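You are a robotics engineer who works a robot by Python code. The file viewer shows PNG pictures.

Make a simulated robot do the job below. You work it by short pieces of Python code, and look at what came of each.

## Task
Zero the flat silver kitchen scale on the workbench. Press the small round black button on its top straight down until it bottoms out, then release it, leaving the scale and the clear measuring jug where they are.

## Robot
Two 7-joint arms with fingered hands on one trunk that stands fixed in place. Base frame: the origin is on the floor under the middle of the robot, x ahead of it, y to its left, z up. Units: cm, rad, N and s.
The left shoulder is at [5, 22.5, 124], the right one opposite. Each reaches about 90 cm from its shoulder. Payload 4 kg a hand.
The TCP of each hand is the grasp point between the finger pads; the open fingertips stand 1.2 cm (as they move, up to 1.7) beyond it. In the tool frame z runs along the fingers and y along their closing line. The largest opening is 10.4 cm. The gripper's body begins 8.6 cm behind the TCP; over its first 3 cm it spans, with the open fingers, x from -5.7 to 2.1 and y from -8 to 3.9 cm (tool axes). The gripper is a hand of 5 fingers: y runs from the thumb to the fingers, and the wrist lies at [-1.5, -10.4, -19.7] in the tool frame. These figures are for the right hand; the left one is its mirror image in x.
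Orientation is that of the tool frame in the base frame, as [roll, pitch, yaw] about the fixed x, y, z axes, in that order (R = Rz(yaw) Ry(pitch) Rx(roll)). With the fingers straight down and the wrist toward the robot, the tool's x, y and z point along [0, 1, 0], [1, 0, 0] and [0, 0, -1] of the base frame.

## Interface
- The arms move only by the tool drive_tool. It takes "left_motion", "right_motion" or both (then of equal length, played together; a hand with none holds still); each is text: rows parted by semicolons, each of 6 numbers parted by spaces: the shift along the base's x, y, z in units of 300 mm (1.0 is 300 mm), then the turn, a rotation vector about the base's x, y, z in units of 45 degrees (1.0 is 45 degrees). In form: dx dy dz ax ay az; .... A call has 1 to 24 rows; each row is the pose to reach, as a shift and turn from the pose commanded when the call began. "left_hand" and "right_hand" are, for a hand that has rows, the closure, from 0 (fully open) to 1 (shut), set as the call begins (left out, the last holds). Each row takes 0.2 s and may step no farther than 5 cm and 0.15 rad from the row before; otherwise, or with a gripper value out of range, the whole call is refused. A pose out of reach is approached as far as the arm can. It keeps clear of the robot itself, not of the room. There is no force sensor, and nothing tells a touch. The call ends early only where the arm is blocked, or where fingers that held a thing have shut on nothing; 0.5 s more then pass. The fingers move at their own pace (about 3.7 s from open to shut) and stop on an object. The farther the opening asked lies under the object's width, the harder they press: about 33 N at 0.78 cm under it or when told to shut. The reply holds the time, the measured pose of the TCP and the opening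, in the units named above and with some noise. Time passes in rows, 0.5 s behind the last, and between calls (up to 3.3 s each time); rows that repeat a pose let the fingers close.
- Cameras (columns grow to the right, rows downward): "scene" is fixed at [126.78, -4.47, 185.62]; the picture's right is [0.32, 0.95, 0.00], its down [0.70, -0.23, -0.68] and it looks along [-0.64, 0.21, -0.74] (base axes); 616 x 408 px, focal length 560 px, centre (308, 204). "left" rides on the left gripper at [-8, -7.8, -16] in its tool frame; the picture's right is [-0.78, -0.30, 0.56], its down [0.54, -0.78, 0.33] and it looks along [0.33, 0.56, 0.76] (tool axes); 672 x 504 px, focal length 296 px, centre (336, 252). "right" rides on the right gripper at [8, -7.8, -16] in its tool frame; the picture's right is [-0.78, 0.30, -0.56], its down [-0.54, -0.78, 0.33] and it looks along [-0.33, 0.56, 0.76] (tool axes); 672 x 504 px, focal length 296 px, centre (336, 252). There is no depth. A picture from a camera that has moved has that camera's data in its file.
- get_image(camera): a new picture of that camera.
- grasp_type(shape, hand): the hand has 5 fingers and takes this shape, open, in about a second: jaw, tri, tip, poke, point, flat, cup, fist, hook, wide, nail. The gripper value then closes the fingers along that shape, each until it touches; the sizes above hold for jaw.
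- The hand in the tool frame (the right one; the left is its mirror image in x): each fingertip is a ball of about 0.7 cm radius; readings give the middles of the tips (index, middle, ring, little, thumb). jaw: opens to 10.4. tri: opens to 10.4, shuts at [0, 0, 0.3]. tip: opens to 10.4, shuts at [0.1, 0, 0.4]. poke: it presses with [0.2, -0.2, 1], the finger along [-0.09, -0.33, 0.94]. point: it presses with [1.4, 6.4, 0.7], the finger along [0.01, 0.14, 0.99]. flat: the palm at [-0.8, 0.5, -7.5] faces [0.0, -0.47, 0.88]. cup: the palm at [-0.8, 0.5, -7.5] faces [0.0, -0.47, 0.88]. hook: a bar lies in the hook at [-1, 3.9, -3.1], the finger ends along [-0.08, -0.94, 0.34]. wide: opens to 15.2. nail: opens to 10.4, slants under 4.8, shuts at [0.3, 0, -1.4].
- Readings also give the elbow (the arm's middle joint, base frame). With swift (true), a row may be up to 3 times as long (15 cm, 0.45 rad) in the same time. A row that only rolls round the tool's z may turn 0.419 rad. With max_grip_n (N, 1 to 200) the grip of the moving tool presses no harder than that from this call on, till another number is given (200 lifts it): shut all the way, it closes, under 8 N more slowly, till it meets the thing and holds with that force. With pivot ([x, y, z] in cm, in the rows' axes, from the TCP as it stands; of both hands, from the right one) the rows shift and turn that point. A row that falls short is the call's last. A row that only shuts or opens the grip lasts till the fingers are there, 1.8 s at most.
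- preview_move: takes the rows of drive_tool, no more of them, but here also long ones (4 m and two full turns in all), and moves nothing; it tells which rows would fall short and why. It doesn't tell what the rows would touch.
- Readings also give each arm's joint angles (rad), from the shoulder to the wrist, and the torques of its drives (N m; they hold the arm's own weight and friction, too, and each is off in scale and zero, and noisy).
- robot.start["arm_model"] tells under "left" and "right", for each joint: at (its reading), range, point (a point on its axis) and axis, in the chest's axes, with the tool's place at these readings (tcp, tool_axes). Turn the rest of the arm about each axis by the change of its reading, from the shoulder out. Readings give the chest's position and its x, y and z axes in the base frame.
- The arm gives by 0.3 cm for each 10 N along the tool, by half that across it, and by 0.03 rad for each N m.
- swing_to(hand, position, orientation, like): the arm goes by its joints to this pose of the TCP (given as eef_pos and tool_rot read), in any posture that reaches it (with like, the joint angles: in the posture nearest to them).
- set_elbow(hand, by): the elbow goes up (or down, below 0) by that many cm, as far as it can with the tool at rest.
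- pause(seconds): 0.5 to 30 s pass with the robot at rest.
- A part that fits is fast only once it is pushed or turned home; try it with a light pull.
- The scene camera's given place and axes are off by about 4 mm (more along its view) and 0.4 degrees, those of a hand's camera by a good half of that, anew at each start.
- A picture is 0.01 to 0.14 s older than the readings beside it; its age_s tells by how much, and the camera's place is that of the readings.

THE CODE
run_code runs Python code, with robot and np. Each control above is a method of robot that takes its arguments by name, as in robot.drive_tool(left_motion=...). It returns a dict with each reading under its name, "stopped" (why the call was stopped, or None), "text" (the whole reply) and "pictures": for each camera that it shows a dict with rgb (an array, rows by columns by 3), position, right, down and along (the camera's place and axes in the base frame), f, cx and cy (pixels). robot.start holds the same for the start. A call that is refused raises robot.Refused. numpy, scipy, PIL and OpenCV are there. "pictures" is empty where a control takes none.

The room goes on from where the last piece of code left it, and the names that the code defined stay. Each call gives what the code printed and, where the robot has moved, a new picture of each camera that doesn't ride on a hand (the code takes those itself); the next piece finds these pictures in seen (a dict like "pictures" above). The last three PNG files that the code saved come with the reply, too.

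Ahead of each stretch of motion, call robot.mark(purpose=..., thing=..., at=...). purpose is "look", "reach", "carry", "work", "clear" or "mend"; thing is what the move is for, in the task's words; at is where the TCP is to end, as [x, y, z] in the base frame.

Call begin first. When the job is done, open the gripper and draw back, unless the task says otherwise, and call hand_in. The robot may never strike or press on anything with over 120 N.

Request:
begin()

```text
The code runs in /workdir/runs/start0.
clock: 0.0
left_eef_pos: [45.19, 45.22, 114.36]
left_tool_rot: [3.141, 0.0, 1.942]
left_finger_gap: 10.37
left_shape: jaw
left_fingertips: [[-0.63, 5.73, 0.3], [1.0, 5.95, 0.39], [2.82, 5.97, 0.04], [4.36, 5.72, -1.96], [-0.03, -5.91, 0.2]]
left_joint angles: [0.333, 1.445, 0.072, 2.094, 1.168, -1.56, 0.827]
left_joint torques: [8.79, 10.16, 6.93, 0.21, -0.58, 0.54, -0.01]
left_elbow: [8.2, 57.0, 120.44]
right_eef_pos: [51.87, 0.03, 116.32]
right_tool_rot: [3.141, -0.001, 1.94]
right_finger_gap: 10.37
right_shape: jaw
right_fingertips: [[0.63, 5.86, 0.31], [-1.04, 5.99, 0.46], [-2.87, 5.89, -0.07], [-4.3, 5.68, -1.9], [0.01, -5.93, 0.17]]
right_joint angles: [1.524, 0.422, -1.15, 1.885, 1.091, -1.627, 0.967]
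right_joint torques: [19.66, 0.62, 7.73, -1.19, -0.6, 0.54, -0.24]
right_elbow: [37.53, -35.3, 123.09]
chest position: [-0.03, 0.01, 123.97]
chest axes: [[1.0, 0.0, 0.0], [0.0, 1.0, 0.0], [0.0, 0.0, 1.0]]
at 0 s; pictures: scene
```

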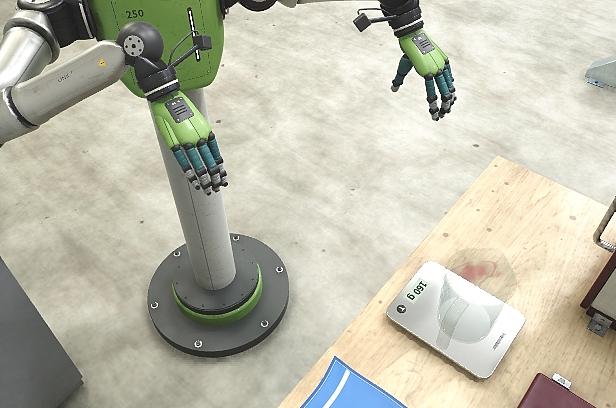

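```python
from PIL import Image
import json
print(robot.start.keys())
print(robot.start['arm_model'])
P={}
for c in ['scene','left','right']:
    r=robot.get_image(camera=c)
    p=r['pictures'][c]; P[c]=p
    print(c,{k:v for k,v in p.items() if k!='rgb'})
    if c!='scene': Image.fromarray(p['rgb']).save(c+'0.png')
Image.fromarray(P['scene']['rgb']).crop((370,230,550,400)).resize((1080,1020),Image.LANCZOS).save('s0.png')
```

```text
dict_keys(['stopped', 'text', 'clock', 'left_eef_pos', 'left_tool_rot', 'left_finger_gap', 'left_shape', 'left_fingertips', 'left_joint angles', 'left_joint torques', 'left_elbow', 'right_eef_pos', 'right_tool_rot', 'right_finger_gap', 'right_shape', 'right_fingertips', 'right_joint angles', 'right_joint torques', 'right_elbow', 'chest position', 'chest axes', 'pictures', 'arm_model'])
{'left': {'at': [0.33336, 1.44478, 0.07086, 2.0937, 1.1685, -1.56102, 0.82694], 'range': [[-1.15192, 2.96706], [-0.40143, 2.56563], [-2.56563, 2.56563], [0.03491, 2.51327], [-2.86234, 2.86234], [-2.00713, 2.00713], [-3.00197, 3.00197]], 'point': [[5.0, 15.5, 0.0], [5.0, 22.5, 0.0], [5.43, 32.92, -1.25], [8.28, 57.24, -3.37], [17.47, 53.82, 1.03], [34.88, 42.87, 10.0], [37.97, 44.07, 5.61]], 'axis': [[0.0, -1.0, 0.0], [0.945, 0.0, 0.3271], [-0.0411, -0.9921, 0.1188], [0.3907, -0.1254, -0.9119], [-0.7762, 0.4877, -0.3996], [-0.3023, -0.8441, -0.4428], [-0.5608, -0.2181, 0.7987]], 'slides': [False, False, False, False, False, False, False], 'tcp': [45.16, 45.26, -9.73], 'tool_axes': [[-0.3625, 0.932, 0.0], [0.932, 0.3625, -0.0001], [-0.0001, -0.0001, -1.0]]}, 'right': {'at': [1.5235, 0.42272, -1.1493, 1.88478, 1.09048, -1.62612, 0.96761], 'range': [[-1.15192, 2.96706], [-0.40143, 2.56563], [-2.56563, 2.56563], [0.03491, 2.51327], [-2.86234, 2.86234], [-2.00713,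 2.00713], [-3.00197, 3.00197]], 'point': [[5.0, -15.5, 0.0], [5.0, -22.5, 0.0], [14.57, -26.81, -0.45], [37.67, -35.2, -0.72], [40.62, -25.77, 3.5], [42.71, -5.16, 12.15], [45.79, -3.96, 7.75]], 'axis': [[0.0, -1.0, 0.0], [-0.0472, 0.0, -0.9989], [0.9109, -0.4103, -0.043], [-0.1246, -0.3731, 0.9194], [0.0928, 0.9182, 0.3852], [0.8185, -0.2906, 0.4956], [0.5609, 0.2181, -0.7986]], 'slides': [False, False, False, False, False, False, False], 'tcp': [51.9, 0.02, -7.58], 'tool_axes': [[-0.3622, 0.9321, 0.0001], [0.9321, 0.3622, 0.0], [0.0, 0.0001, -1.0]]}}
scene {'position': array([126.78,  -4.47, 185.62]), 'right': array([0.3169, 0.9485, 0.    ]), 'down': array([ 0.6991, -0.2336, -0.6758]), 'along': array([-0.641 ,  0.2142, -0.737 ]), 'f': 560.5, 'cx': 308.0, 'cy': 204.0, 'age_s': 0.099}
left {'position': array([ 40.86,  35.04, 130.24]), 'right': array([ 0.0063, -0.8311, -0.5561]), 'down': array([-0.9182,  0.2155, -0.3325]), 'along': array([ 0.3961,  0.5127, -0.7617]), 'f': 295.5, 'cx': 336.0, 'cy': 252.0, 'age_s': 0.116}
right {'position': array([ 41.57,   4.71, 132.35]), 'right': array([ 0.5561, -0.6165,  0.5574]), 'down': array([-0.5308, -0.7795, -0.3326]), 'along': array([ 0.6395, -0.1109, -0.7607]), 'f': 295.5, 'cx': 336.0, 'cy': 252.0, 'age_s': 0.092}
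at 0 s; pictures: left0.png, right0.png, s0.png
```

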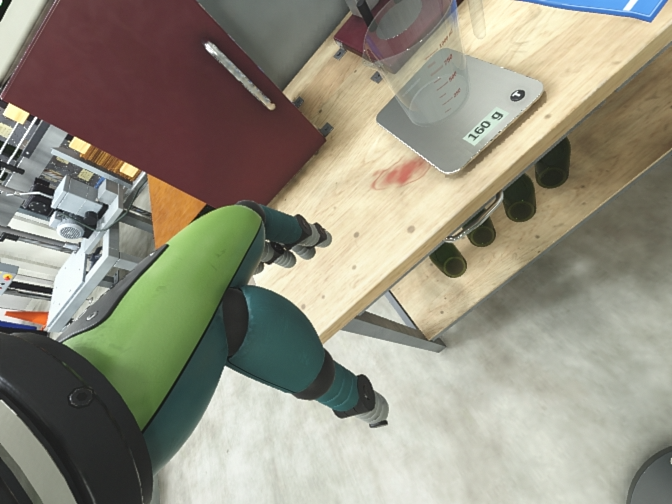

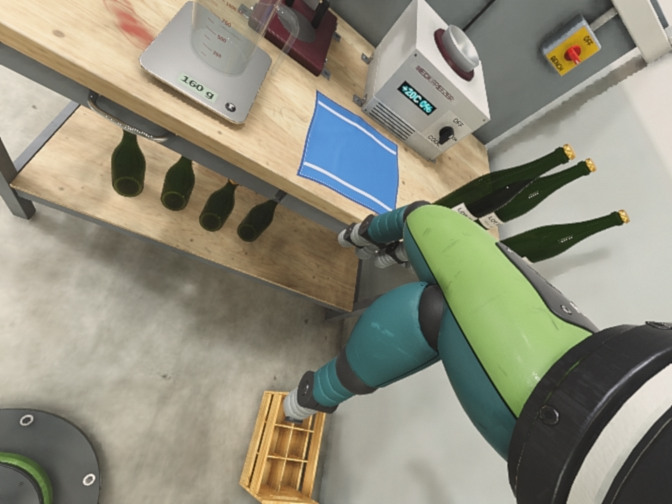

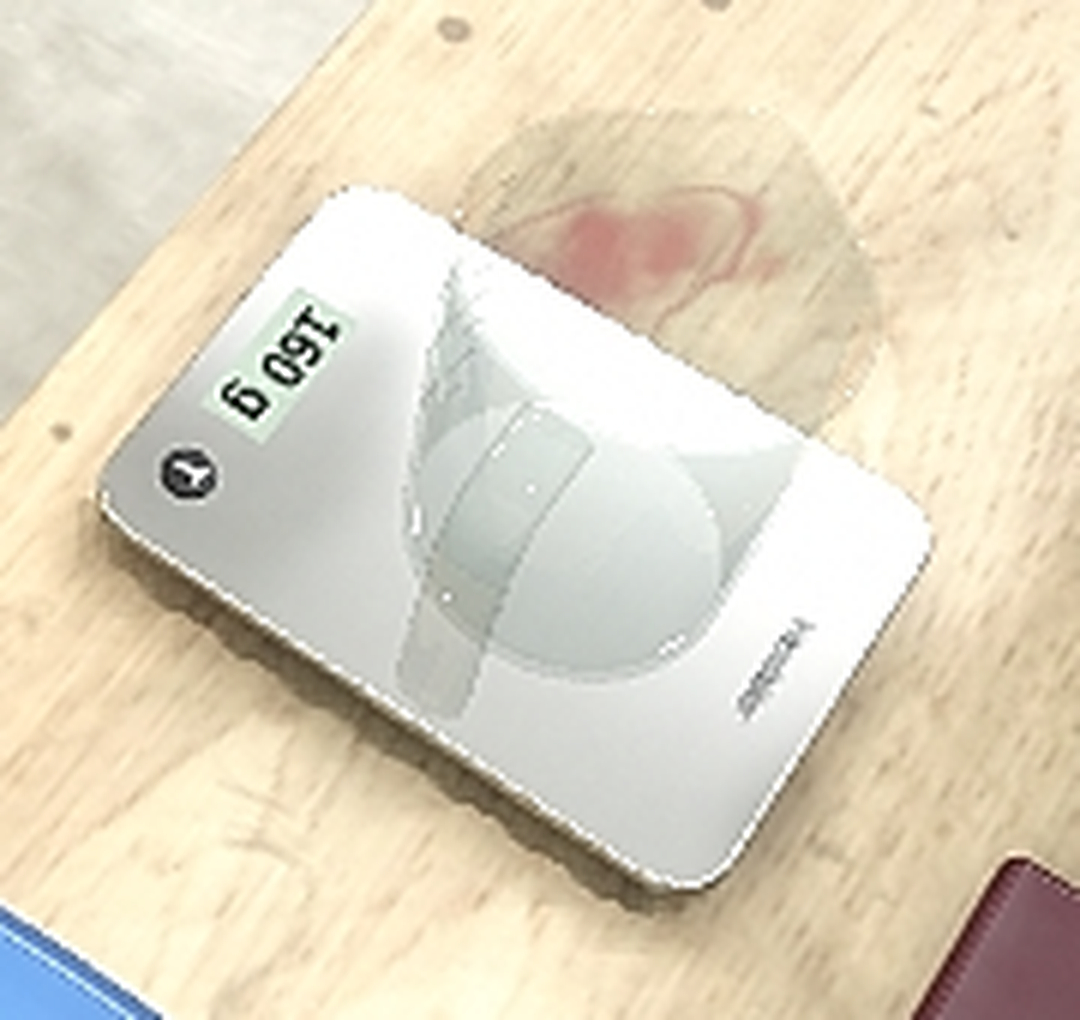

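```python
Image.fromarray(P['left']['rgb']).crop((350,0,560,190)).resize((1260,1140),Image.LANCZOS).save('l0.png')
Image.fromarray(P['right']['rgb']).crop((130,0,330,140)).resize((1200,840),Image.LANCZOS).save('r0.png')
def ray(p,u,v):
    d=p['along']+p['right']*(u-p['cx'])/p['f']+p['down']*(v-p['cy'])/p['f']
    return np.array(p['position']),d/np.linalg.norm(d)
def tri(obs):
    A=np.zeros((3,3));b=np.zeros(3)
    R=[ray(*o) for o in obs]
    for o,d in R:
        M=np.eye(3)-np.outer(d,d);A+=M;b+=M@o
    x=np.linalg.solve(A,b)
    return x,[float(np.linalg.norm(np.cross(x-o,d))) for o,d in R]
def proj(p,x):
    d=np.array(x)-p['position'];z=d@p['along']
    return np.array([p['cx']+p['f']*(d@p['right'])/z,p['cy']+p['f']*(d@p['down'])/z])
def onz(p,u,v,z):
    o,d=ray(p,u,v);return o+d*(z-o[2])/d[2]
obs=[(P['scene'],401.5,309),(P['left'],518,96),(P['right'],231,107)]
print(tri(obs))
for i in range(3): print(tri(obs[:i]+obs[i+1:]))
```

```text
(array([77.41180463, 30.4269711 , 91.91052166]), [0.7224266146918709, 0.0571430709413112, 0.6738153098839522])
(array([78.18950609, 30.26433176, 90.96554051]), [0.062402098636277395, 0.06240209863630857])
(array([77.42974338, 30.45860587, 91.90680618]), [0.6978497572336492, 0.697849757233639])
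(array([77.25763587, 30.73028703, 92.21380595]), [0.3471179469696252, 0.3471179469696201])
at 0 s; pictures: l0.png, r0.png
```

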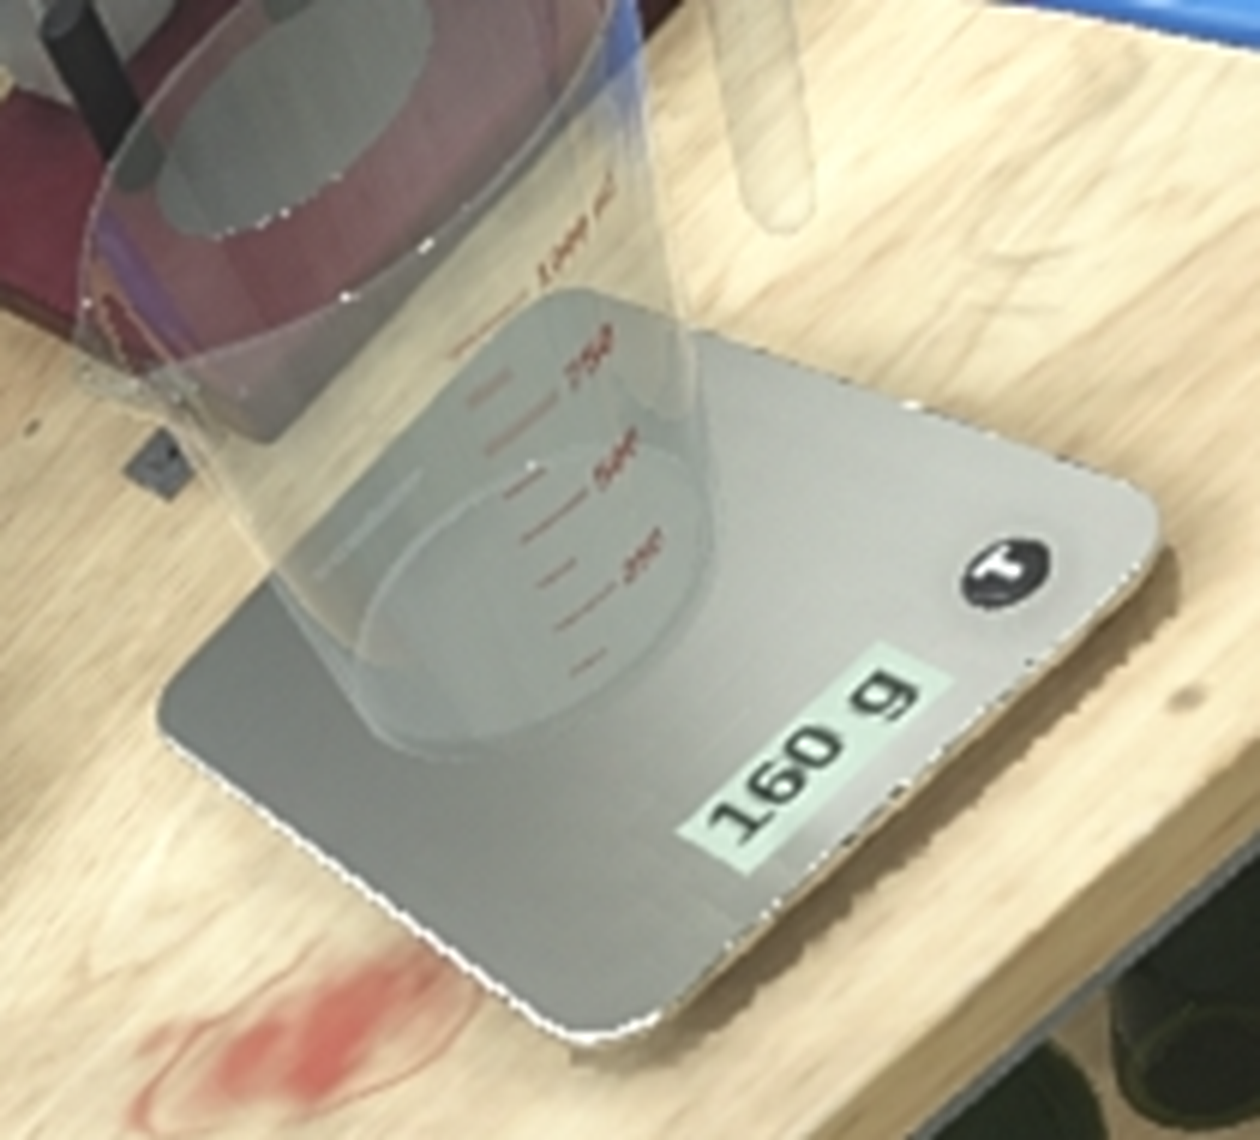

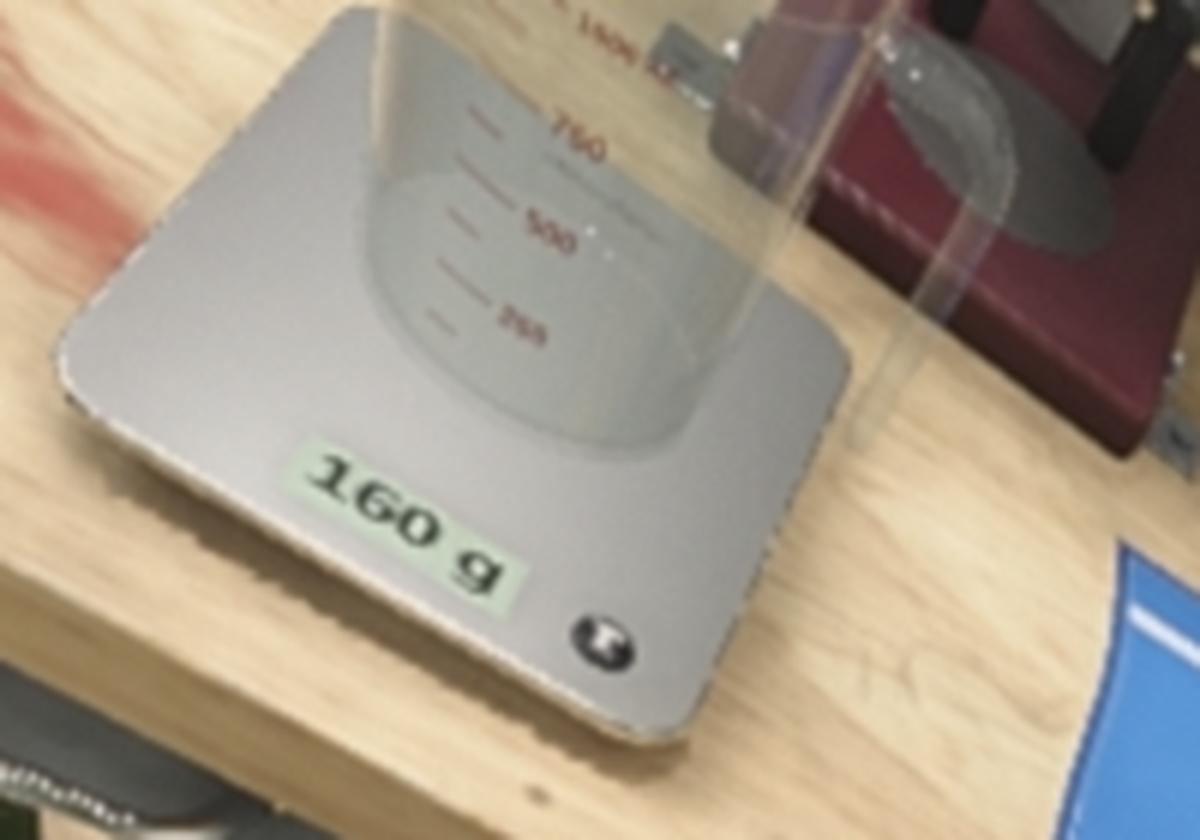

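```python
S=lambda x,y:(P['scene'],370+x/6,230+y/6)
L=lambda x,y:(P['left'],350+x/6,y/6)
Rr=lambda x,y:(P['right'],130+x/6,y/6)
F={'btn':[S(189,474),L(1005,573),Rr(603,643)],
'd1':[S(299,287),L(745,877),Rr(279,487)],
'd2':[S(357,319),L(675,832),Rr(309,433)],
'd3':[S(259,444),L(884,641),Rr(530,562)],
'd4':[S(203,407),L(953,680),Rr(506,618)],
'knot':[S(62,432),L(1187,697),Rr(538,796)],
}
np.set_printoptions(precision=2,suppress=True)
for k,o in F.items():
    print(k,*tri(o),tri(o[1:])[0])
for z in (91,91.7):
  print(z)
  for o in [S(98,490),S(350,183),S(935,535),S(690,890),S(410,520),S(590,682),S(720,560),S(540,400),L(450,760),L(715,520),L(360,660),L(620,690),Rr(365,230),Rr(620,460),Rr(450,385)]:
    print(onz(*o,z))
print('spout',tri([S(760,112),L(85,375)]))
print('handle end',tri([S(430,710),L(785,232),Rr(857,450)]))
for z in (104,106,108):
    print(z,[onz(*o,z) for o in [S(455,230),S(550,122),S(880,320),S(800,440),S(650,450),S(500,360)]],[onz(*o,z) for o in [L(430,245),L(600,40),L(200,30),L(100,200)]])
```

```text
btn [77.41 30.45 91.91] [0.6998764852815682, 0.07200978959776778, 0.6875616536793572] [78.19 30.3  90.97]
d1 [71.93 37.07 91.71] [0.77126149845818, 0.030482606191628122, 0.7458943984498704] [72.75 37.09 90.55]
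d2 [73.8  38.31 91.87] [0.7258489431372371, 0.06931158007511407, 0.733280827396925] [74.66 38.38 90.75]
d3 [77.06 33.15 91.89] [0.6444578865497889, 0.1043804517705666, 0.5508956762563595] [77.6  33.01 91.18]
d4 [75.19 31.99 91.76] [0.7315239919490939, 0.02933780513121095, 0.7064508096894034] [76.   31.88 90.73]
knot [73.58 27.83 90.04] [0.7159722433014412, 0.10050463648875795, 0.6921427189908834] [74.24 27.61 89.1 ]
91
[76.3  28.48 91.  ]
[67.73 41.87 91.  ]
[86.36 53.31 91.  ]
[94.47 39.59 91.  ]
[80.51 37.57 91.  ]
[87.47 40.19 91.  ]
[84.97 46.28 91.  ]
[77.78 43.78 91.  ]
[80.06 43.55 91.  ]
[84.2  35.88 91.  ]
[85.27 45.68 91.  ]
[79.91 38.96 91.  ]
[80.63 44.06 91.  ]
[83.15 35.62 91.  ]
[79.49 38.87 91.  ]
91.7
[76.68 28.24 91.7 ]
[68.16 41.52 91.7 ]
[86.65 52.88 91.7 ]
[94.7  39.26 91.7 ]
[80.86 37.26 91.7 ]
[87.76 39.86 91.7 ]
[85.28 45.9  91.7 ]
[78.15 43.42 91.7 ]
[79.36 43.4  91.7 ]
[83.43 35.86 91.7 ]
[84.48 45.49 91.7 ]
[79.21 38.89 91.7 ]
[79.97 43.39 91.7 ]
[82.45 35.09 91.7 ]
[78.85 38.29 91.7 ]
spout (array([ 79.18,  46.62, 106.92]), [0.12014388597575254, 0.12014388597578218])
handle end (array([88.52, 32.76, 94.54]), [0.7420557375205967, 0.06024875386375559, 0.7813244489325817])
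104 [array([ 78.4 ,  37.68, 104.  ]), array([ 75.69,  42.36, 104.  ]), array([ 85.21,  47.9 , 104.  ]), array([ 88.04,  43.48, 104.  ]), array([ 86.98,  39.28, 104.  ]), array([ 82.94,  36.72, 104.  ])] [array([ 81.22,  39.55, 104.  ]), array([ 84.36,  35.53, 104.  ]), array([ 94.21,  44.18, 104.  ]), array([ 90.11,  47.26, 104.  ])]
106 [array([ 79.59,  36.65, 106.  ]), array([ 76.94,  41.21, 106.  ]), array([ 86.23,  46.62, 106.  ]), array([ 88.99,  42.31, 106.  ]), array([ 87.96,  38.21, 106.  ]), array([ 84.01,  35.71, 106.  ])] [array([ 78.14,  39.21, 106.  ]), array([ 81.05,  35.5 , 106.  ]), array([ 90.14,  43.48, 106.  ]), array([ 86.36,  46.33, 106.  ])]
108 [array([ 80.77,  35.61, 108.  ]), array([ 78.19,  40.07, 108.  ]), array([ 87.25,  45.33, 108.  ]), array([ 89.94,  41.13, 108.  ]), array([ 88.93,  37.14, 108.  ]), array([ 85.09,  34.7 , 108.  ])] [array([ 75.07,  38.86, 108.  ]), array([ 77.73,  35.46, 108.  ]), array([ 86.07,  42.78, 108.  ]), array([ 82.6,  45.4, 108. ])]
at 0 s; pictures: none, as the robot has not moved
```

```python
from scipy.spatial.transform import Rotation as Rot
robot.mark(purpose="reach",thing="small round black button on the kitchen scale",at=[77.4,30.2,98.0])
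r=robot.grasp_type(shape="poke",hand="left")
print(r['text'])
p=robot.get_image(camera='left')['pictures']['left'];Image.fromarray(p['rgb']).save('l1.png')
def Rtool(theta,tilt):
    return Rot.from_euler('xyz',[np.pi,0,np.pi/2+np.radians(theta)])*Rot.from_euler('x',-np.radians(tilt))
for t in (0,10,15,19):
    R=Rtool(0,t);print(t,R.apply([0.09,-0.33,0.94]),R.apply([1.5,-10.4,-19.7]),R.apply(r['left_fingertips']))
def fmt(rows): return '; '.join(' '.join('%.5f'%v for v in x) for x in rows)
R0=Rot.from_euler('xyz',r['left_tool_rot']);p0=np.array(r['left_eef_pos'])
for th in (35,45,55):
    R=Rtool(th,14)
    rows=[np.r_[(np.array([77.6,30.4,z])-R.apply([-.2,-.2,1])-p0)/30,(R*R0.inv()).as_rotvec()/(np.pi/4)] for z in (97,90.5)]
    print(th,robot.preview_move(left_motion=fmt(rows))['text'])
```

```text
clock: 1.6
left_eef_pos: [45.18, 45.22, 114.36]
left_tool_rot: [3.141, 0.0, 1.942]
left_finger_gap: 0.0
left_shape: poke
left_fingertips: [[-0.08, 0.51, 0.49], [0.88, -0.27, -4.57], [2.55, -0.73, -4.98], [3.85, -0.89, -5.69], [-1.05, 0.04, -3.82]]
left_joint angles: [0.333, 1.445, 0.072, 2.094, 1.168, -1.56, 0.827]
left_joint torques: [8.95, 9.96, 6.81, -0.02, -0.54, 0.48, -0.06]
left_elbow: [8.2, 57.0, 120.44]
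right_eef_pos: [51.86, 0.03, 116.32]
right_tool_rot: [3.141, -0.001, 1.94]
right_finger_gap: 10.37
right_shape: jaw
right_fingertips: [[0.63, 5.86, 0.31], [-1.04, 5.99, 0.46], [-2.87, 5.89, -0.07], [-4.3, 5.68, -1.9], [0.01, -5.93, 0.17]]
right_joint angles: [1.524, 0.422, -1.148, 1.885, 1.091, -1.627, 0.967]
right_joint torques: [19.13, -0.18, 8.0, 0.0, -0.68, 0.46, -0.2]
right_elbow: [37.53, -35.3, 123.09]
chest position: [-0.03, 0.01, 123.97]
chest axes: [[1.0, 0.0, 0.0], [0.0, 1.0, 0.0], [0.0, 0.0, 1.0]]
0 [-0.33  0.09 -0.94] [-10.4   1.5  19.7] [[ 0.51 -0.08 -0.49]
 [-0.27  0.88  4.57]
 [-0.73  2.55  4.98]
 [-0.89  3.85  5.69]
 [ 0.04 -1.05  3.82]]
10 [-0.16  0.09 -0.98] [-13.66   1.5   17.59] [[ 0.59 -0.08 -0.39]
 [-1.06  0.88  4.45]
 [-1.58  2.55  4.78]
 [-1.86  3.85  5.45]
 [-0.62 -1.05  3.77]]
15 [-0.08  0.09 -0.99] [-15.14   1.5   16.34] [[ 0.62 -0.08 -0.34]
 [-1.44  0.88  4.34]
 [-1.99  2.55  4.62]
 [-2.33  3.85  5.27]
 [-0.95 -1.05  3.7 ]]
19 [-0.01  0.09 -1.  ] [-16.25   1.5   15.24] [[ 0.64 -0.08 -0.3 ]
 [-1.74  0.88  4.23]
 [-2.31  2.55  4.47]
 [-2.69  3.85  5.09]
 [-1.21 -1.05  3.62]]
35 every row is in reach
left fingertips at the last pose, as now bent (base frame): [[78.0, 30.8, 91.2], [75.8, 30.5, 95.8], [74.5, 31.5, 96.1], [73.4, 32.4, 96.7], [77.3, 29.2, 95.1]]
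45 every row is in reach
left fingertips at the last pose, as now bent (base frame): [[77.9, 30.9, 91.2], [75.8, 30.2, 95.8], [74.3, 31.0, 96.1], [73.1, 31.6, 96.7], [77.5, 29.1, 95.1]]
55 every row is in reach
left fingertips at the last pose, as now bent (base frame): [[77.8, 30.9, 91.2], [75.8, 29.9, 95.8], [74.3, 30.4, 96.1], [73.0, 30.9, 96.8], [77.8, 29.1, 95.1]]
at 2 s; pictures: scene, l1.png
```

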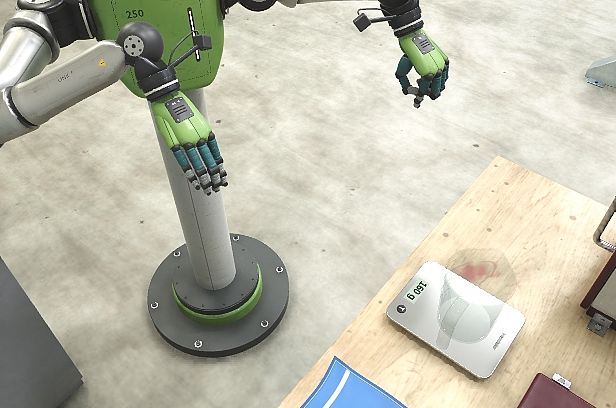

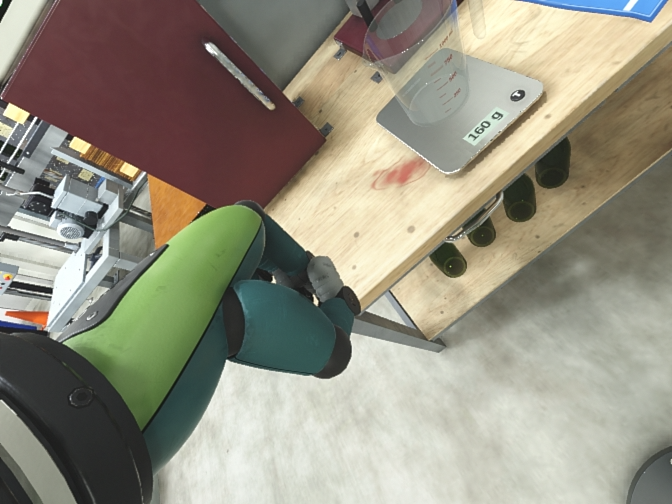

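```python
r=robot.get_image(camera='left');print(r['text'])
p=r['pictures']['left']
Image.fromarray(p['rgb']).crop((230,200,400,390)).resize((1020,1140),Image.LANCZOS).save('l1.png')
s=robot.get_image(camera='scene')['pictures']['scene']
Image.fromarray(s['rgb']).crop((370,20,470,120)).resize((1000,1000),Image.LANCZOS).save('s1.png')
for t in ([-0.08,0.51,0.49],[-.2,-.2,1],[-1.05,0.04,-3.82]):
    x=p0+R0.apply(t);print((proj(p,x)-[230,200])*6,(proj(s,x)-[370,20])*10)
```

```text
taken
[689.03 603.75] [424.87 877.5 ]
[742.19 663.87] [392.31 883.21]
[533.05 497.31] [403.71 712.7 ]
at 2 s; pictures: l1.png, s1.png
```

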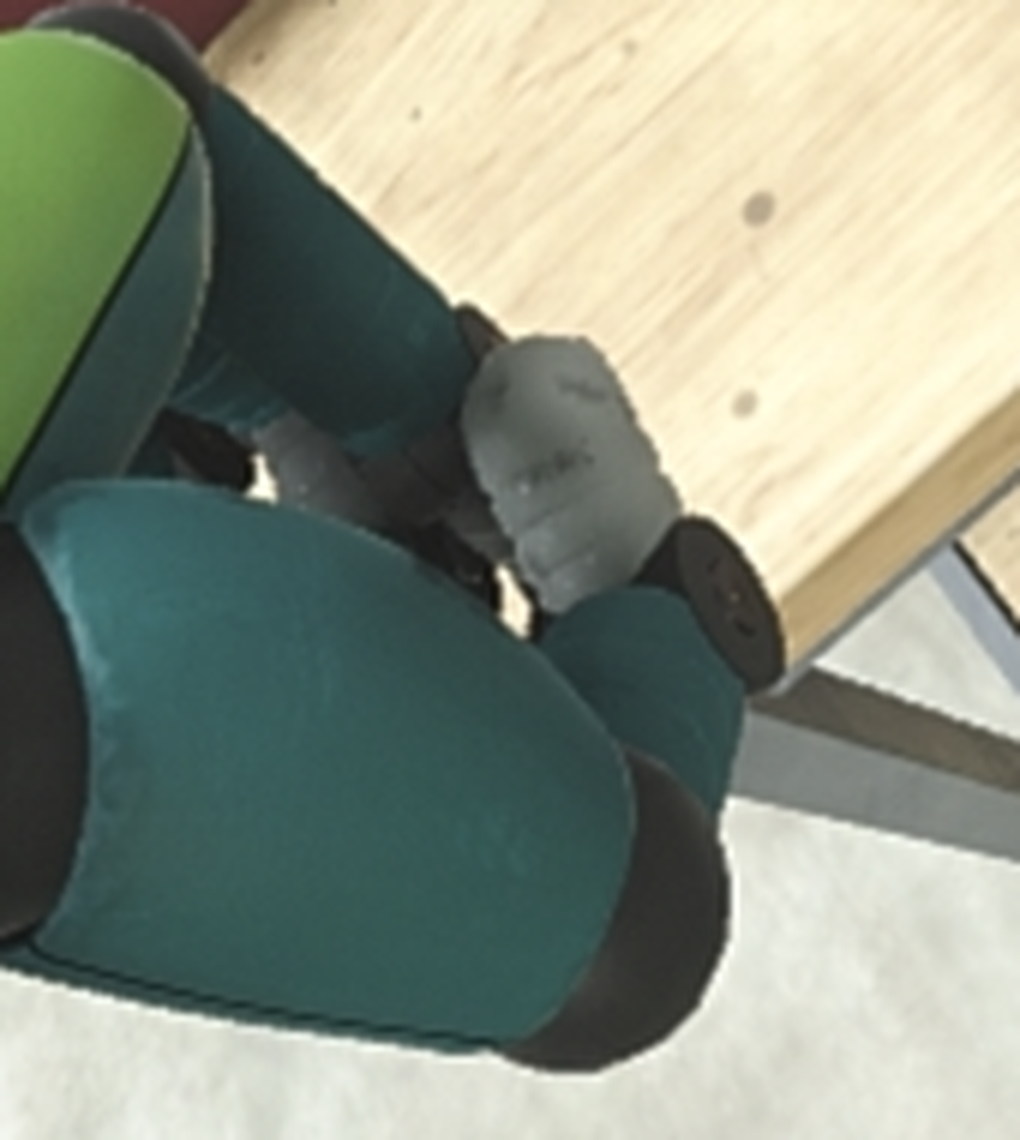

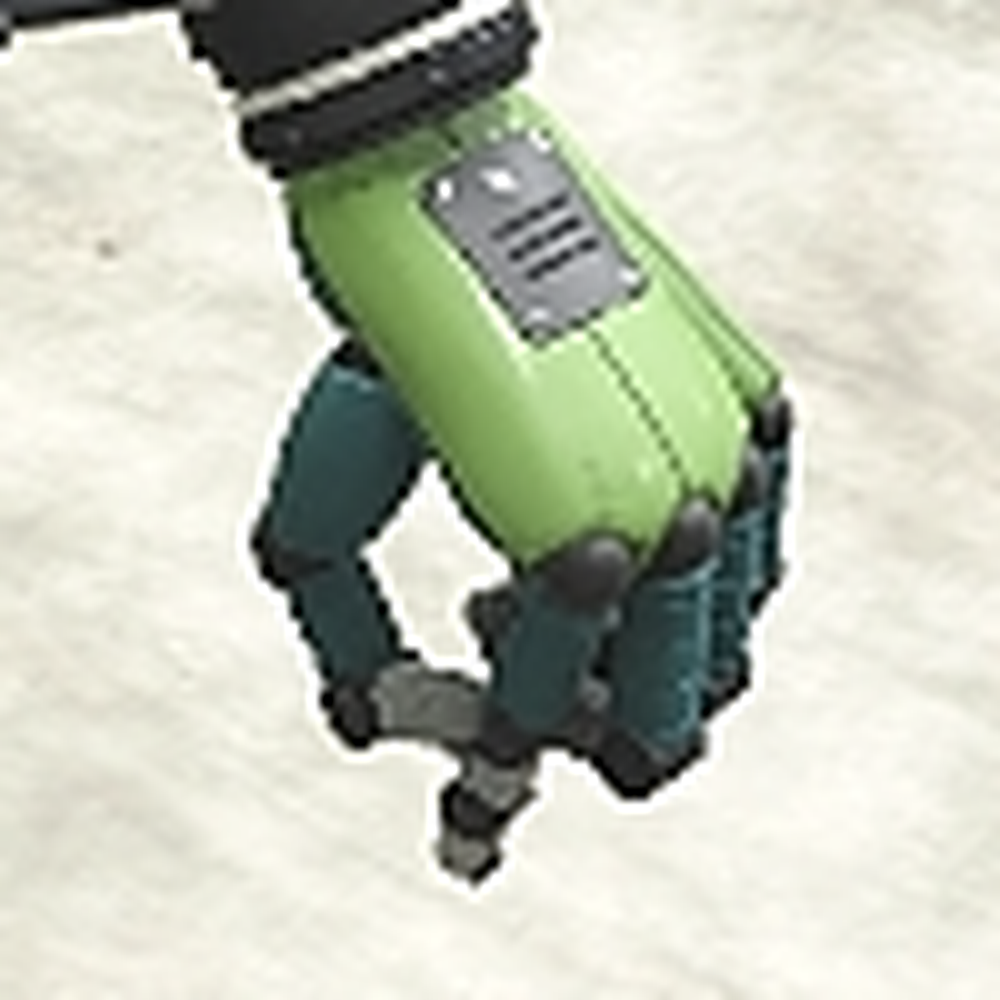

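```python
S1=s;L1=p;r_start=robot.start
tipc=np.array([-0.08,0.51,0.49])
R1=Rtool(48,15)
btn=np.array([77.7,30.3,91.4])
p1=btn+[0,0,4.5+0.7]-R1.apply(tipc)
ctrl=np.array([68,27.5,105.])
rv=(R1*R0.inv()).as_rotvec()
N=15;rows=[]
box=np.array([[x,y,z] for x in np.linspace(-2.3,5.8,6) for y in (-5.5,4.1) for z in (-2,-5,-8,-12.9)])
for i in range(1,N+1):
    t=i/N;u=t*t*(3-2*t)
    q=(1-u)**2*p0+2*u*(1-u)*ctrl+u*u*p1
    rows.append(np.r_[(q-p0)/30,rv*u/(np.pi/4)])
    B=q+(Rot.from_rotvec(rv*u)*R0).apply(box)
    print(q,round(np.linalg.norm(B[:,:2]-[82.9,40.8],axis=1).min()-6.2,1))
print(np.linalg.norm(np.diff(np.array(rows)[:,:3],axis=0),axis=1).max()*30)
pv=robot.preview_move(left_motion=fmt(rows))['text'];print(pv)
if pv.startswith('every row'):
    robot.mark(purpose="reach",thing="small round black button on the kitchen scale",at=[float(v) for v in p1])
    r=robot.drive_tool(left_motion=fmt(rows));print(r['text']);rh=r
    L2=robot.get_image(camera='left')['pictures']['left'];Image.fromarray(L2['rgb']).save('l2.png')
    R2=robot.get_image(camera='right')['pictures']['right'];Image.fromarray(R2['rgb']).crop((130,0,330,140)).resize((1200,840),Image.LANCZOS).save('r2.png')
    S2=robot.get_image(camera='scene')['pictures']['scene'];Image.fromarray(S2['rgb']).crop((360,230,460,330)).resize((1000,1000),Image.LANCZOS).save('s2.png')
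```

```text
[ 45.76  44.77 114.12] 26.5
[ 47.37  43.55 113.45] 24.8
[ 49.78  41.75 112.43] 22.3
[ 52.77  39.62 111.12] 19.4
[ 56.1   37.38 109.59] 16.3
[ 59.56  35.24 107.93] 13.4
[ 62.97  33.34 106.2 ] 10.9
[ 66.17  31.81 104.46] 8.9
[ 69.05  30.7  102.78] 7.2
[ 71.53  30.   101.21] 5.8
[73.57 29.67 99.81] 4.7
[75.16 29.61 98.63] 3.7
[76.3  29.71 97.73] 2.9
[76.99 29.84 97.15] 2.4
[77.23 29.89 96.94] 2.3
4.399648489071935
every row is in reach
left fingertips at the last pose, as now bent (base frame): [[77.7, 30.3, 96.6], [75.6, 29.4, 101.2], [74.0, 30.1, 101.5], [72.8, 30.7, 102.1], [77.4, 28.5, 100.5]]
clock: 5.0
left_eef_pos: [77.21, 29.96, 96.96]
left_tool_rot: [2.883, -0.003, 2.402]
left_finger_gap: 0.0
left_shape: poke
left_fingertips: [[-0.15, 0.14, 0.31], [0.92, -0.51, -4.71], [2.48, -0.7, -5.53], [3.74, -0.84, -6.2], [-0.58, -0.31, -4.06]]
left_joint angles: [1.094, 0.321, -0.859, 0.974, 0.028, -1.429, 1.264]
left_joint torques: [23.83, 0.71, 4.56, 3.98, -0.92, 0.35, -0.01]
left_elbow: [35.7, 32.19, 109.68]
right_eef_pos: [51.86, 0.05, 116.33]
right_tool_rot: [3.141, -0.001, 1.94]
right_finger_gap: 10.37
right_shape: jaw
right_fingertips: [[0.63, 5.86, 0.31], [-1.04, 5.99, 0.46], [-2.87, 5.89, -0.07], [-4.3, 5.68, -1.9], [0.01, -5.93, 0.17]]
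right_joint angles: [1.524, 0.422, -1.15, 1.885, 1.091, -1.627, 0.967]
right_joint torques: [18.82, 0.65, 7.52, 0.25, -0.55, 0.43, -0.19]
right_elbow: [37.53, -35.3, 123.09]
left joints allow a turn about the tool's z of: [1.92, -0.524]
chest position: [-0.03, 0.02, 123.97]
chest axes: [[1.0, 0.0, 0.0], [0.0, 1.0, -0.0001], [0.0, 0.0001, 1.0]]
at 5 s; pictures: scene, l2.png, r2.png, s2.png
```

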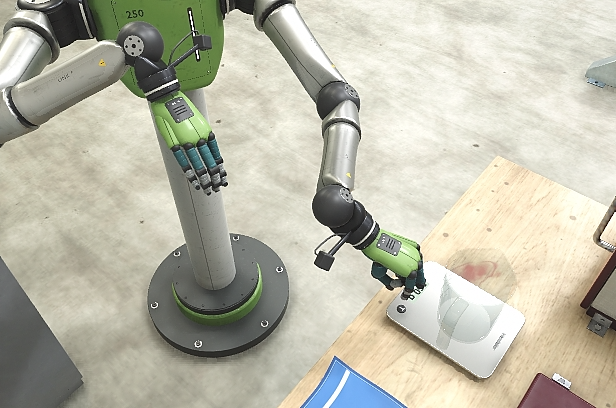

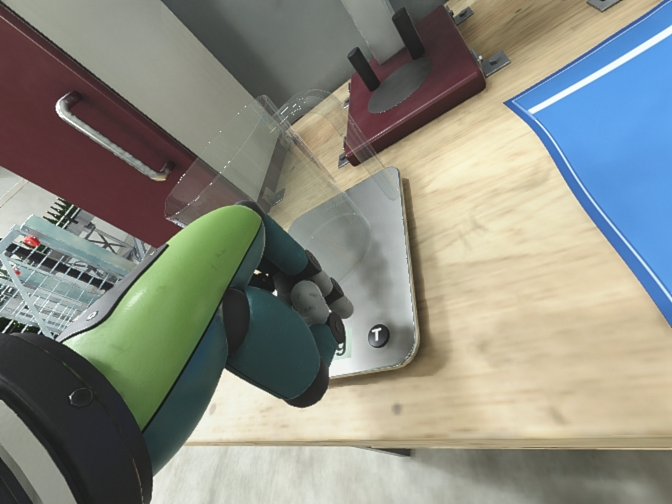

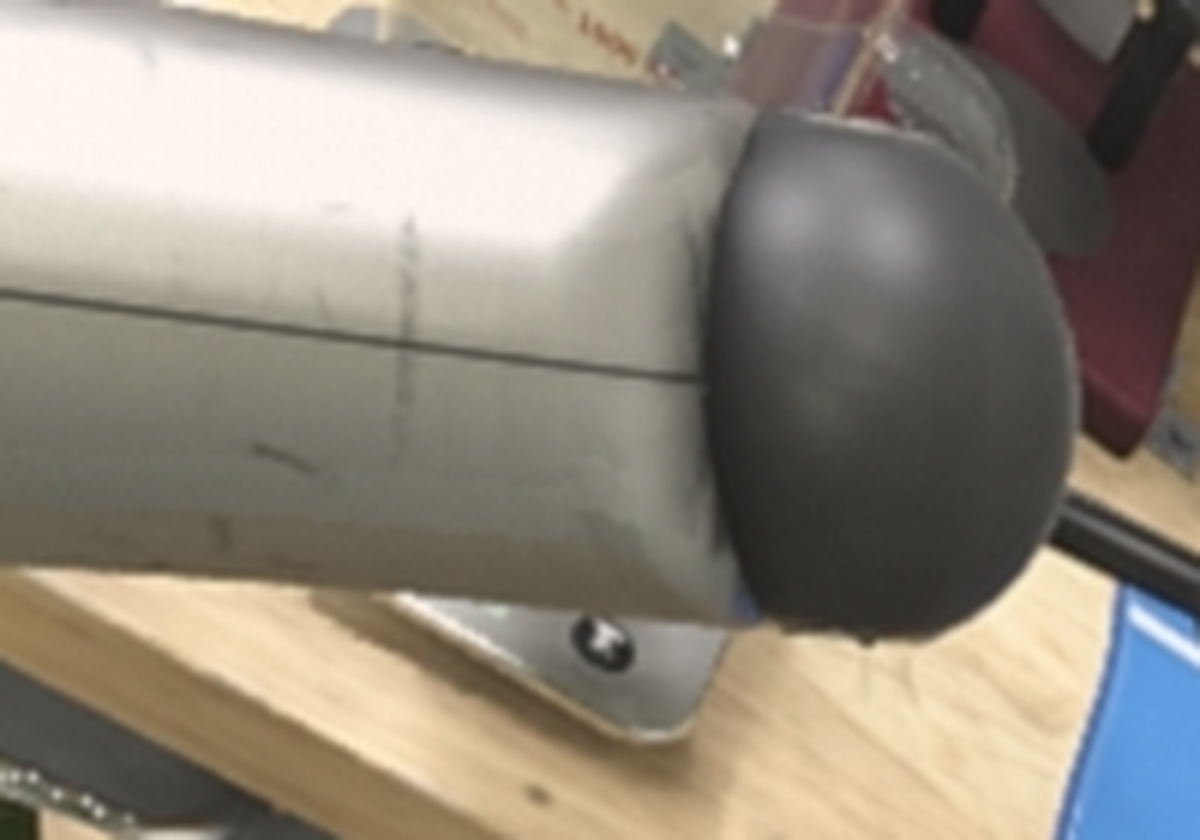

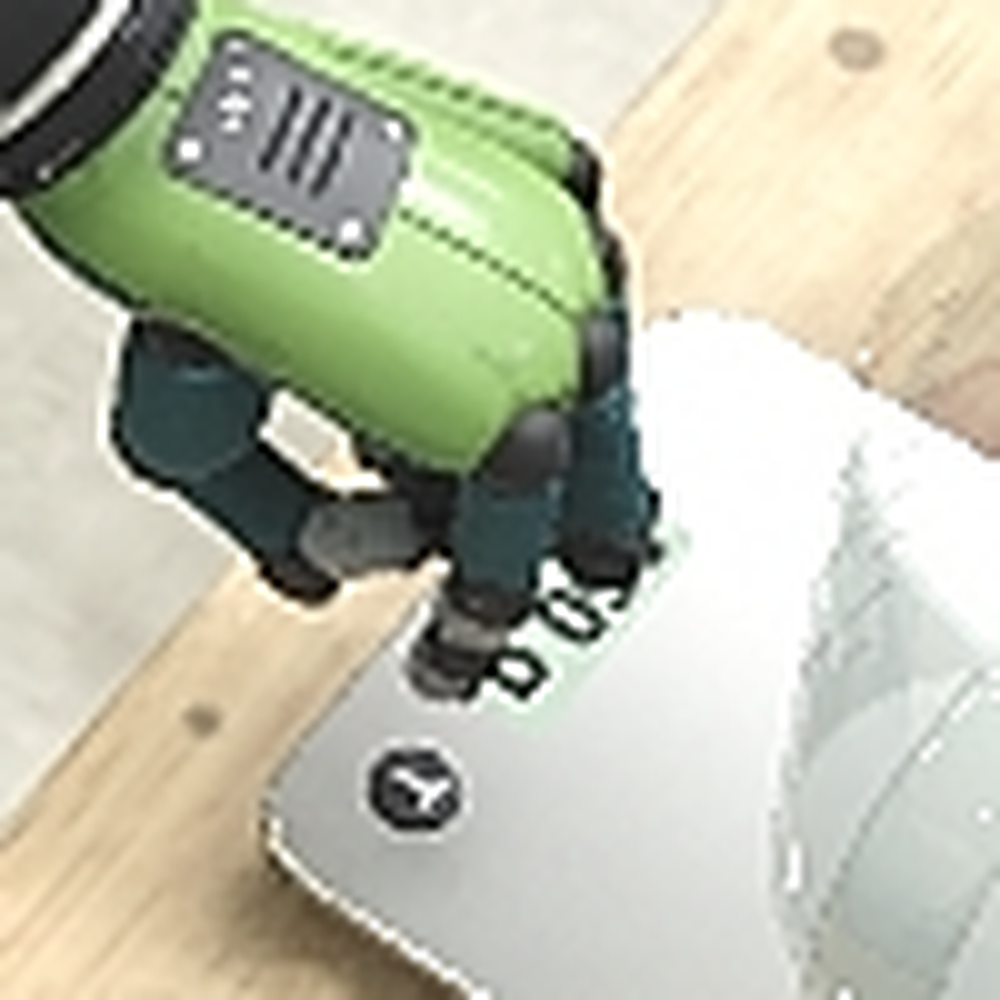

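```python
Image.fromarray(L2['rgb']).crop((310,270,430,390)).resize((1080,1080),Image.LANCZOS).save('l2z.png')
Rh=Rot.from_euler('xyz',rh['left_tool_rot']);ph=np.array(rh['left_eef_pos'])
tipc=np.array(rh['left_fingertips'][0]);tipw=ph+Rh.apply(tipc)
print(tipw,(proj(L2,tipw)-[310,270])*9,(proj(S2,tipw)-[360,230])*10)
print({k:v for k,v in L2.items() if k!='rgb'})
b2=(L2,378.3,335.3)
print(tri([b2,F['btn'][1]]),tri([b2,F['btn'][2]]),tri([b2]+F['btn'][1:]),tri([b2]+F['btn']))
```

```text
[77.46 30.02 96.7 ] [315.12 312.65] [396.01 681.67]
{'position': array([ 75.4 ,  16.02, 110.31]), 'right': array([ 0.47, -0.63, -0.62]), 'down': array([-0.85, -0.13, -0.52]), 'along': array([ 0.24,  0.77, -0.59]), 'f': 295.5, 'cx': 336.0, 'cy': 252.0, 'age_s': 0.112}
(array([77.13, 30.33, 92.06]), [0.19741183010478702, 0.19741183010476665]) (array([76.93, 29.64, 92.34]), [0.22214028904608135, 0.22214028904608393]) (array([77.25, 30.14, 91.89]), [0.2550561092888953, 0.3480492237987225, 0.4175550558734492]) (array([77.28, 30.42, 91.9 ]), [0.28660054104291594, 0.7285787982401539, 0.16154324100412656, 0.6688753527623124])
at 5 s; pictures: l2z.png
```

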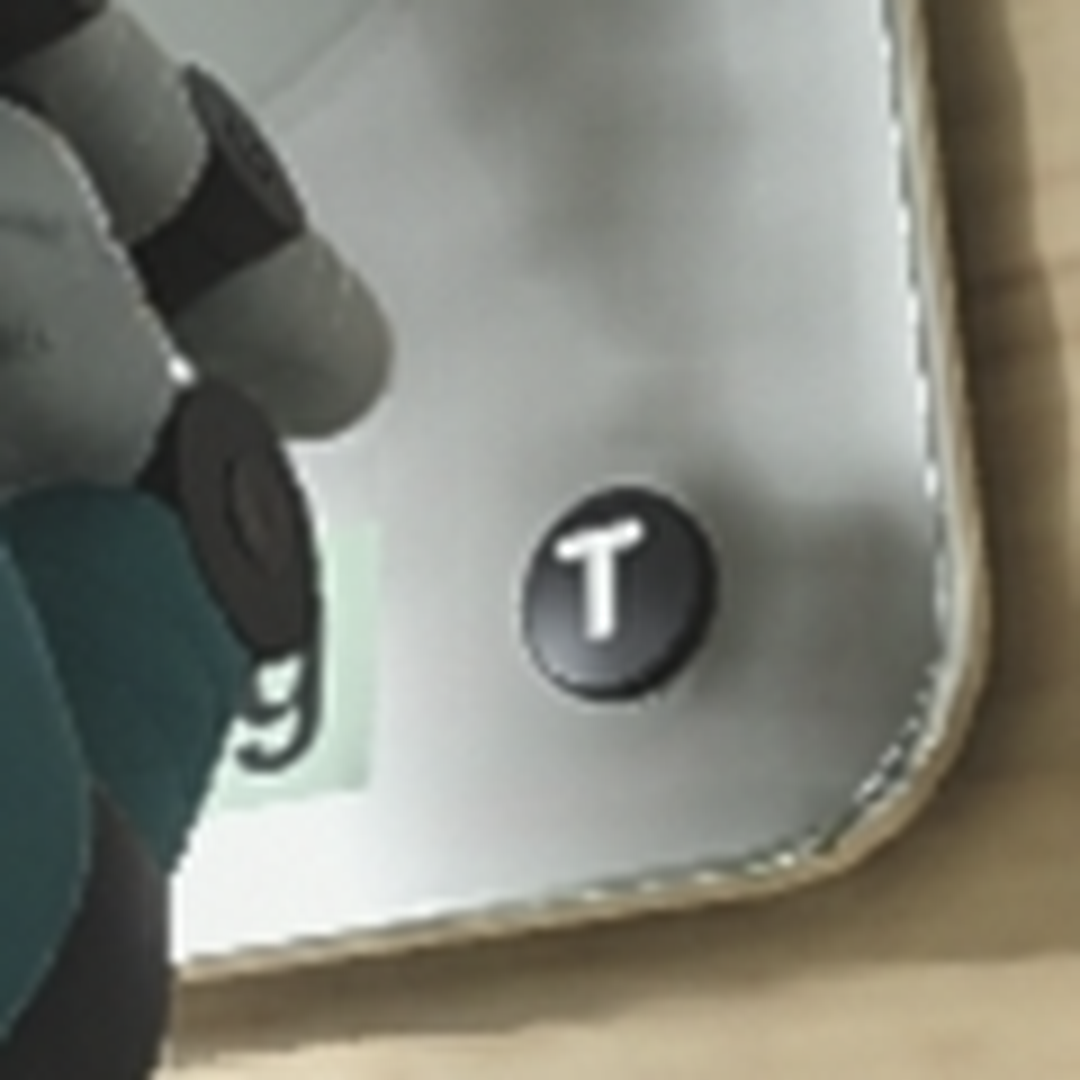

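```python
from scipy.optimize import least_squares
Z=lambda x,y:(L2,310+x/9,270+y/9)
G={k:list(zip((0,1,2),v)) for k,v in F.items()}
G['btn'].append((1,Z(620,594)));G['d3'].append((1,Z(382,518)));G['d4'].append((1,Z(371,789)));G['knot'].append((1,(L2,397,409)))
G['T']=[(0,(S2,360+42.1,230+78.9)),(1,L(998,565)),(2,Rr(604,636)),(1,Z(600,577))]
G['towel']=[(0,(S2,334.5,355.5)),(2,(P['right'],317,90)),(1,(L2,503,102))]
K=[(1,Z(301,346),tipw,0.8),(0,(S2,360+44.7,230+66.3),tipw,0.7),(0,(S1,370+47,20+85),p0+R0.apply([-0.08,0.51,0.49]),1.2)]
def adj(p,e):
    A=np.c_[p['right'],p['down'],p['along']];B=A@Rot.from_rotvec(e[3:]).as_matrix()
    return dict(p,position=p['position']+A@e[:3],right=B[:,0],down=B[:,1],along=B[:,2])
keys=list(G)
sig=np.r_[[.4,.4,.6],[.007]*3,[.23]*3,[.004]*3,[.23]*3,[.004]*3]
def res(x):
    E=x[:18].reshape(3,6);X=x[18:].reshape(-1,3);o=list(x[:18]/sig)
    for k,q in zip(keys,X):
        for c,(p,u,v) in G[k]: o+=list((proj(adj(p,E[c]),q)-[u,v])/0.6)
    for c,(p,u,v),q,sg in K: o+=list((proj(adj(p,E[c]),q)-[u,v])/sg)
    return np.array(o)
x0=np.r_[np.zeros(18),np.concatenate([tri([o for c,o in G[k]])[0] for k in keys])]
so=least_squares(res,x0);sd=np.sqrt(np.diag(np.linalg.inv(so.jac.T@so.jac)))
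print(so.fun)
for k,q,d in zip(keys,so.x[18:].reshape(-1,3),sd[18:].reshape(-1,3)):print(k,q,d)
```

```text
[ 18.59  -7.94  14.46  -5.72  -9.04   1.95   5.98  -1.09  -7.99   4.25
 -11.77  10.52   4.98   6.15  -8.41  -0.89  -4.77   9.4   -7.21   6.74
  -0.9    0.33  -2.64  -1.73  -2.27  -0.41  -0.02   0.74   0.57  -0.31
  -0.86  -0.53   0.61   0.64   1.43   0.09  -0.58  -1.04  -3.99   4.36
  -2.08  -0.98  -1.59  -0.85  -1.07   0.74  -5.97   2.53  -0.25   0.18
  -3.85  -1.72  -0.17  -1.58  -8.26   3.79   0.42   1.38  -2.69  -1.33
  -1.56  -1.91  -7.14   6.14  -0.66   0.73  -2.48  -2.05  -2.    -0.63
  34.28 -24.17  16.45  11.61   4.92   1.    -2.79   0.63  -4.68   7.95
   0.56 -11.54]
btn [77.09 29.69 92.41] [0.06 0.12 0.13]
d1 [71.77 36.37 92.5 ] [0.1  0.12 0.15]
d2 [73.59 37.5  92.85] [0.1  0.12 0.15]
d3 [76.79 32.39 92.66] [0.07 0.12 0.13]
d4 [74.72 31.26 92.45] [0.07 0.12 0.13]
knot [73.11 27.2  90.31] [0.07 0.11 0.14]
T [77.16 29.77 92.63] [0.06 0.12 0.13]
towel [ 85.15  18.81 103.82] [0.11 0.11 0.12]
at 5 s; pictures: none, as the robot has not moved
```

```python
G['towel']=[(2,(P['right'],317,90)),(1,(L2,503,102))]
G['towel2']=[(0,(S2,334.5,355.5)),(2,(P['right'],297,174.5)),(1,(P['left'],657,21))]
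for keys in (list(G),[k for k in G if 'towel' not in k]):
    x0=np.r_[np.zeros(18),np.concatenate([tri([o for c,o in G[k]])[0] for k in keys])]
    so=least_squares(res,x0);sd=np.sqrt(np.diag(np.linalg.inv(so.jac.T@so.jac)))
    print(so.fun)
    for k,q,d in zip(keys,so.x[18:].reshape(-1,3),sd[18:].reshape(-1,3)):print(k,q,d)
```

```text
[-0.72 -0.09  0.26 -0.36 -0.61  0.85  0.33 -1.05  1.08 -0.52  1.18  1.07
 -0.19 -0.17 -1.47  0.79 -0.65  0.54  0.31  0.29  0.64  0.29  0.01 -0.05
 -0.23 -0.16  0.05  0.6   0.5  -0.16 -0.55 -0.45  0.39  0.23  0.71  0.32
  0.04 -0.56  0.86 -0.14 -0.95 -0.71  0.69  1.27 -0.24  0.61 -0.26 -0.56
  0.93  0.11 -1.3  -0.11  0.25 -0.8   0.41  0.24  0.36  0.5   0.53 -0.8
  0.05  0.16  0.43 -0.34  0.97  0.75  0.13 -0.36  0.02 -0.4   0.27 -0.48
  0.13  0.19 -1.36 -0.81  0.26  1.59 -1.46 -0.69 -0.82  0.04 -0.61  0.34
 -0.84  0.51]
btn [77.26 30.2  91.9 ] [0.06 0.12 0.14]
d1 [71.78 36.78 91.75] [0.1  0.12 0.15]
d2 [73.64 38.02 91.94] [0.1  0.12 0.15]
d3 [76.94 32.89 91.91] [0.07 0.12 0.14]
d4 [74.93 31.72 91.82] [0.07 0.12 0.14]
knot [73.47 27.61 90.05] [0.07 0.11 0.15]
T [77.32 30.29 92.1 ] [0.06 0.12 0.14]
towel [99.76 28.3  92.68] [1.76 0.86 1.28]
towel2 [81.26 14.79 90.24] [0.12 0.12 0.19]
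[-0.46  0.14  0.52 -0.34 -0.84  0.35  0.33 -0.99  0.54 -0.09  1.14  1.51
 -0.21 -0.66 -0.76  0.81 -0.53  0.26 -0.09  0.12  0.2   0.26  0.18  0.14
 -0.2  -0.15 -0.04  0.65  0.42 -0.24 -0.63 -0.42  0.26  0.3   0.65  0.3
  0.01 -0.59  0.56 -0.24 -1.31 -0.75  0.83  1.33 -0.2   0.66 -0.53 -0.73
  0.56  0.01 -1.24 -0.02  0.33 -0.76  0.05 -0.12 -0.09  0.32  0.52 -0.5
  0.13  0.15  0.03 -0.52  0.54  0.72  0.31 -0.17  0.05 -0.4  -0.68 -0.03
 -0.36  0.48 -0.09  0.39]
btn [77.24 30.11 91.99] [0.06 0.12 0.15]
d1 [71.78 36.69 91.83] [0.1  0.13 0.16]
d2 [73.63 37.92 92.02] [0.1  0.13 0.16]
d3 [76.93 32.81 92.01] [0.07 0.12 0.14]
d4 [74.92 31.64 91.92] [0.07 0.12 0.14]
knot [73.45 27.53 90.15] [0.07 0.12 0.15]
T [77.3 30.2 92.2] [0.06 0.12 0.15]
at 5 s; pictures: none, as the robot has not moved
```

```python
btn=np.array([77.28,30.2,92.15])
dxy=btn[:2]-tipw[:2]
dz=[0.5,1.4,2.3,3.0,3.5,3.8,4.05,4.25,4.45]
rows=[np.r_[dxy*min(1,z/2.3)/30,-z/30,0,0,0] for z in dz]
p2=p1+np.r_[dxy,-dz[-1]]
robot.mark(purpose="work",thing="small round black button on the kitchen scale",at=[float(v) for v in p2])
r=robot.drive_tool(left_motion=fmt(rows));print(r['text'],p2)
def look(n):
    a=robot.get_image(camera='left')['pictures']['left'];Image.fromarray(a['rgb']).crop((290,240,430,380)).resize((980,980),Image.LANCZOS).save(f'l{n}.png')
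    b=robot.get_image(camera='scene')['pictures']['scene'];Image.fromarray(b['rgb']).crop((370,230,550,400)).resize((1080,1020),Image.LANCZOS).save(f's{n}.png')
    return a,b
L3,S3=look(3)
print(np.array(r['left_eef_pos'])+Rot.from_euler('xyz',r['left_tool_rot']).apply(r['left_fingertips'][0]))
```

```text
clock: 7.3
left_eef_pos: [77.09, 30.15, 92.83]
left_tool_rot: [2.878, 0.002, 2.412]
left_finger_gap: 0.0
left_shape: poke
left_fingertips: [[-0.15, 0.14, 0.31], [0.92, -0.51, -4.71], [2.48, -0.7, -5.53], [3.74, -0.84, -6.2], [-0.58, -0.31, -4.06]]
left_joint angles: [1.045, 0.305, -0.864, 0.923, -0.012, -1.361, 1.316]
left_joint torques: [19.01, 0.57, 3.42, 2.12, -0.08, -0.09, -0.08]
left_elbow: [34.85, 31.45, 107.93]
right_eef_pos: [51.82, 0.02, 116.34]
right_tool_rot: [3.141, -0.001, 1.94]
right_finger_gap: 10.37
right_shape: jaw
right_fingertips: [[0.63, 5.86, 0.31], [-1.04, 5.99, 0.46], [-2.87, 5.89, -0.07], [-4.3, 5.68, -1.9], [0.01, -5.93, 0.17]]
right_joint angles: [1.524, 0.422, -1.148, 1.885, 1.091, -1.627, 0.967]
right_joint torques: [19.19, 0.42, 7.78, -0.49, -0.63, 0.38, -0.22]
right_elbow: [37.53, -35.3, 123.09]
left joints allow a turn about the tool's z of: [1.92, -0.524]
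chest position: [-0.08, -0.01, 123.97]
chest axes: [[1.0, 0.0, 0.0004], [0.0, 1.0, 0.0002], [-0.0004, -0.0002, 1.0]] [77.04 30.08 92.49]
[77.35 30.21 92.57]
at 7 s; pictures: scene, l3.png, s3.png
```

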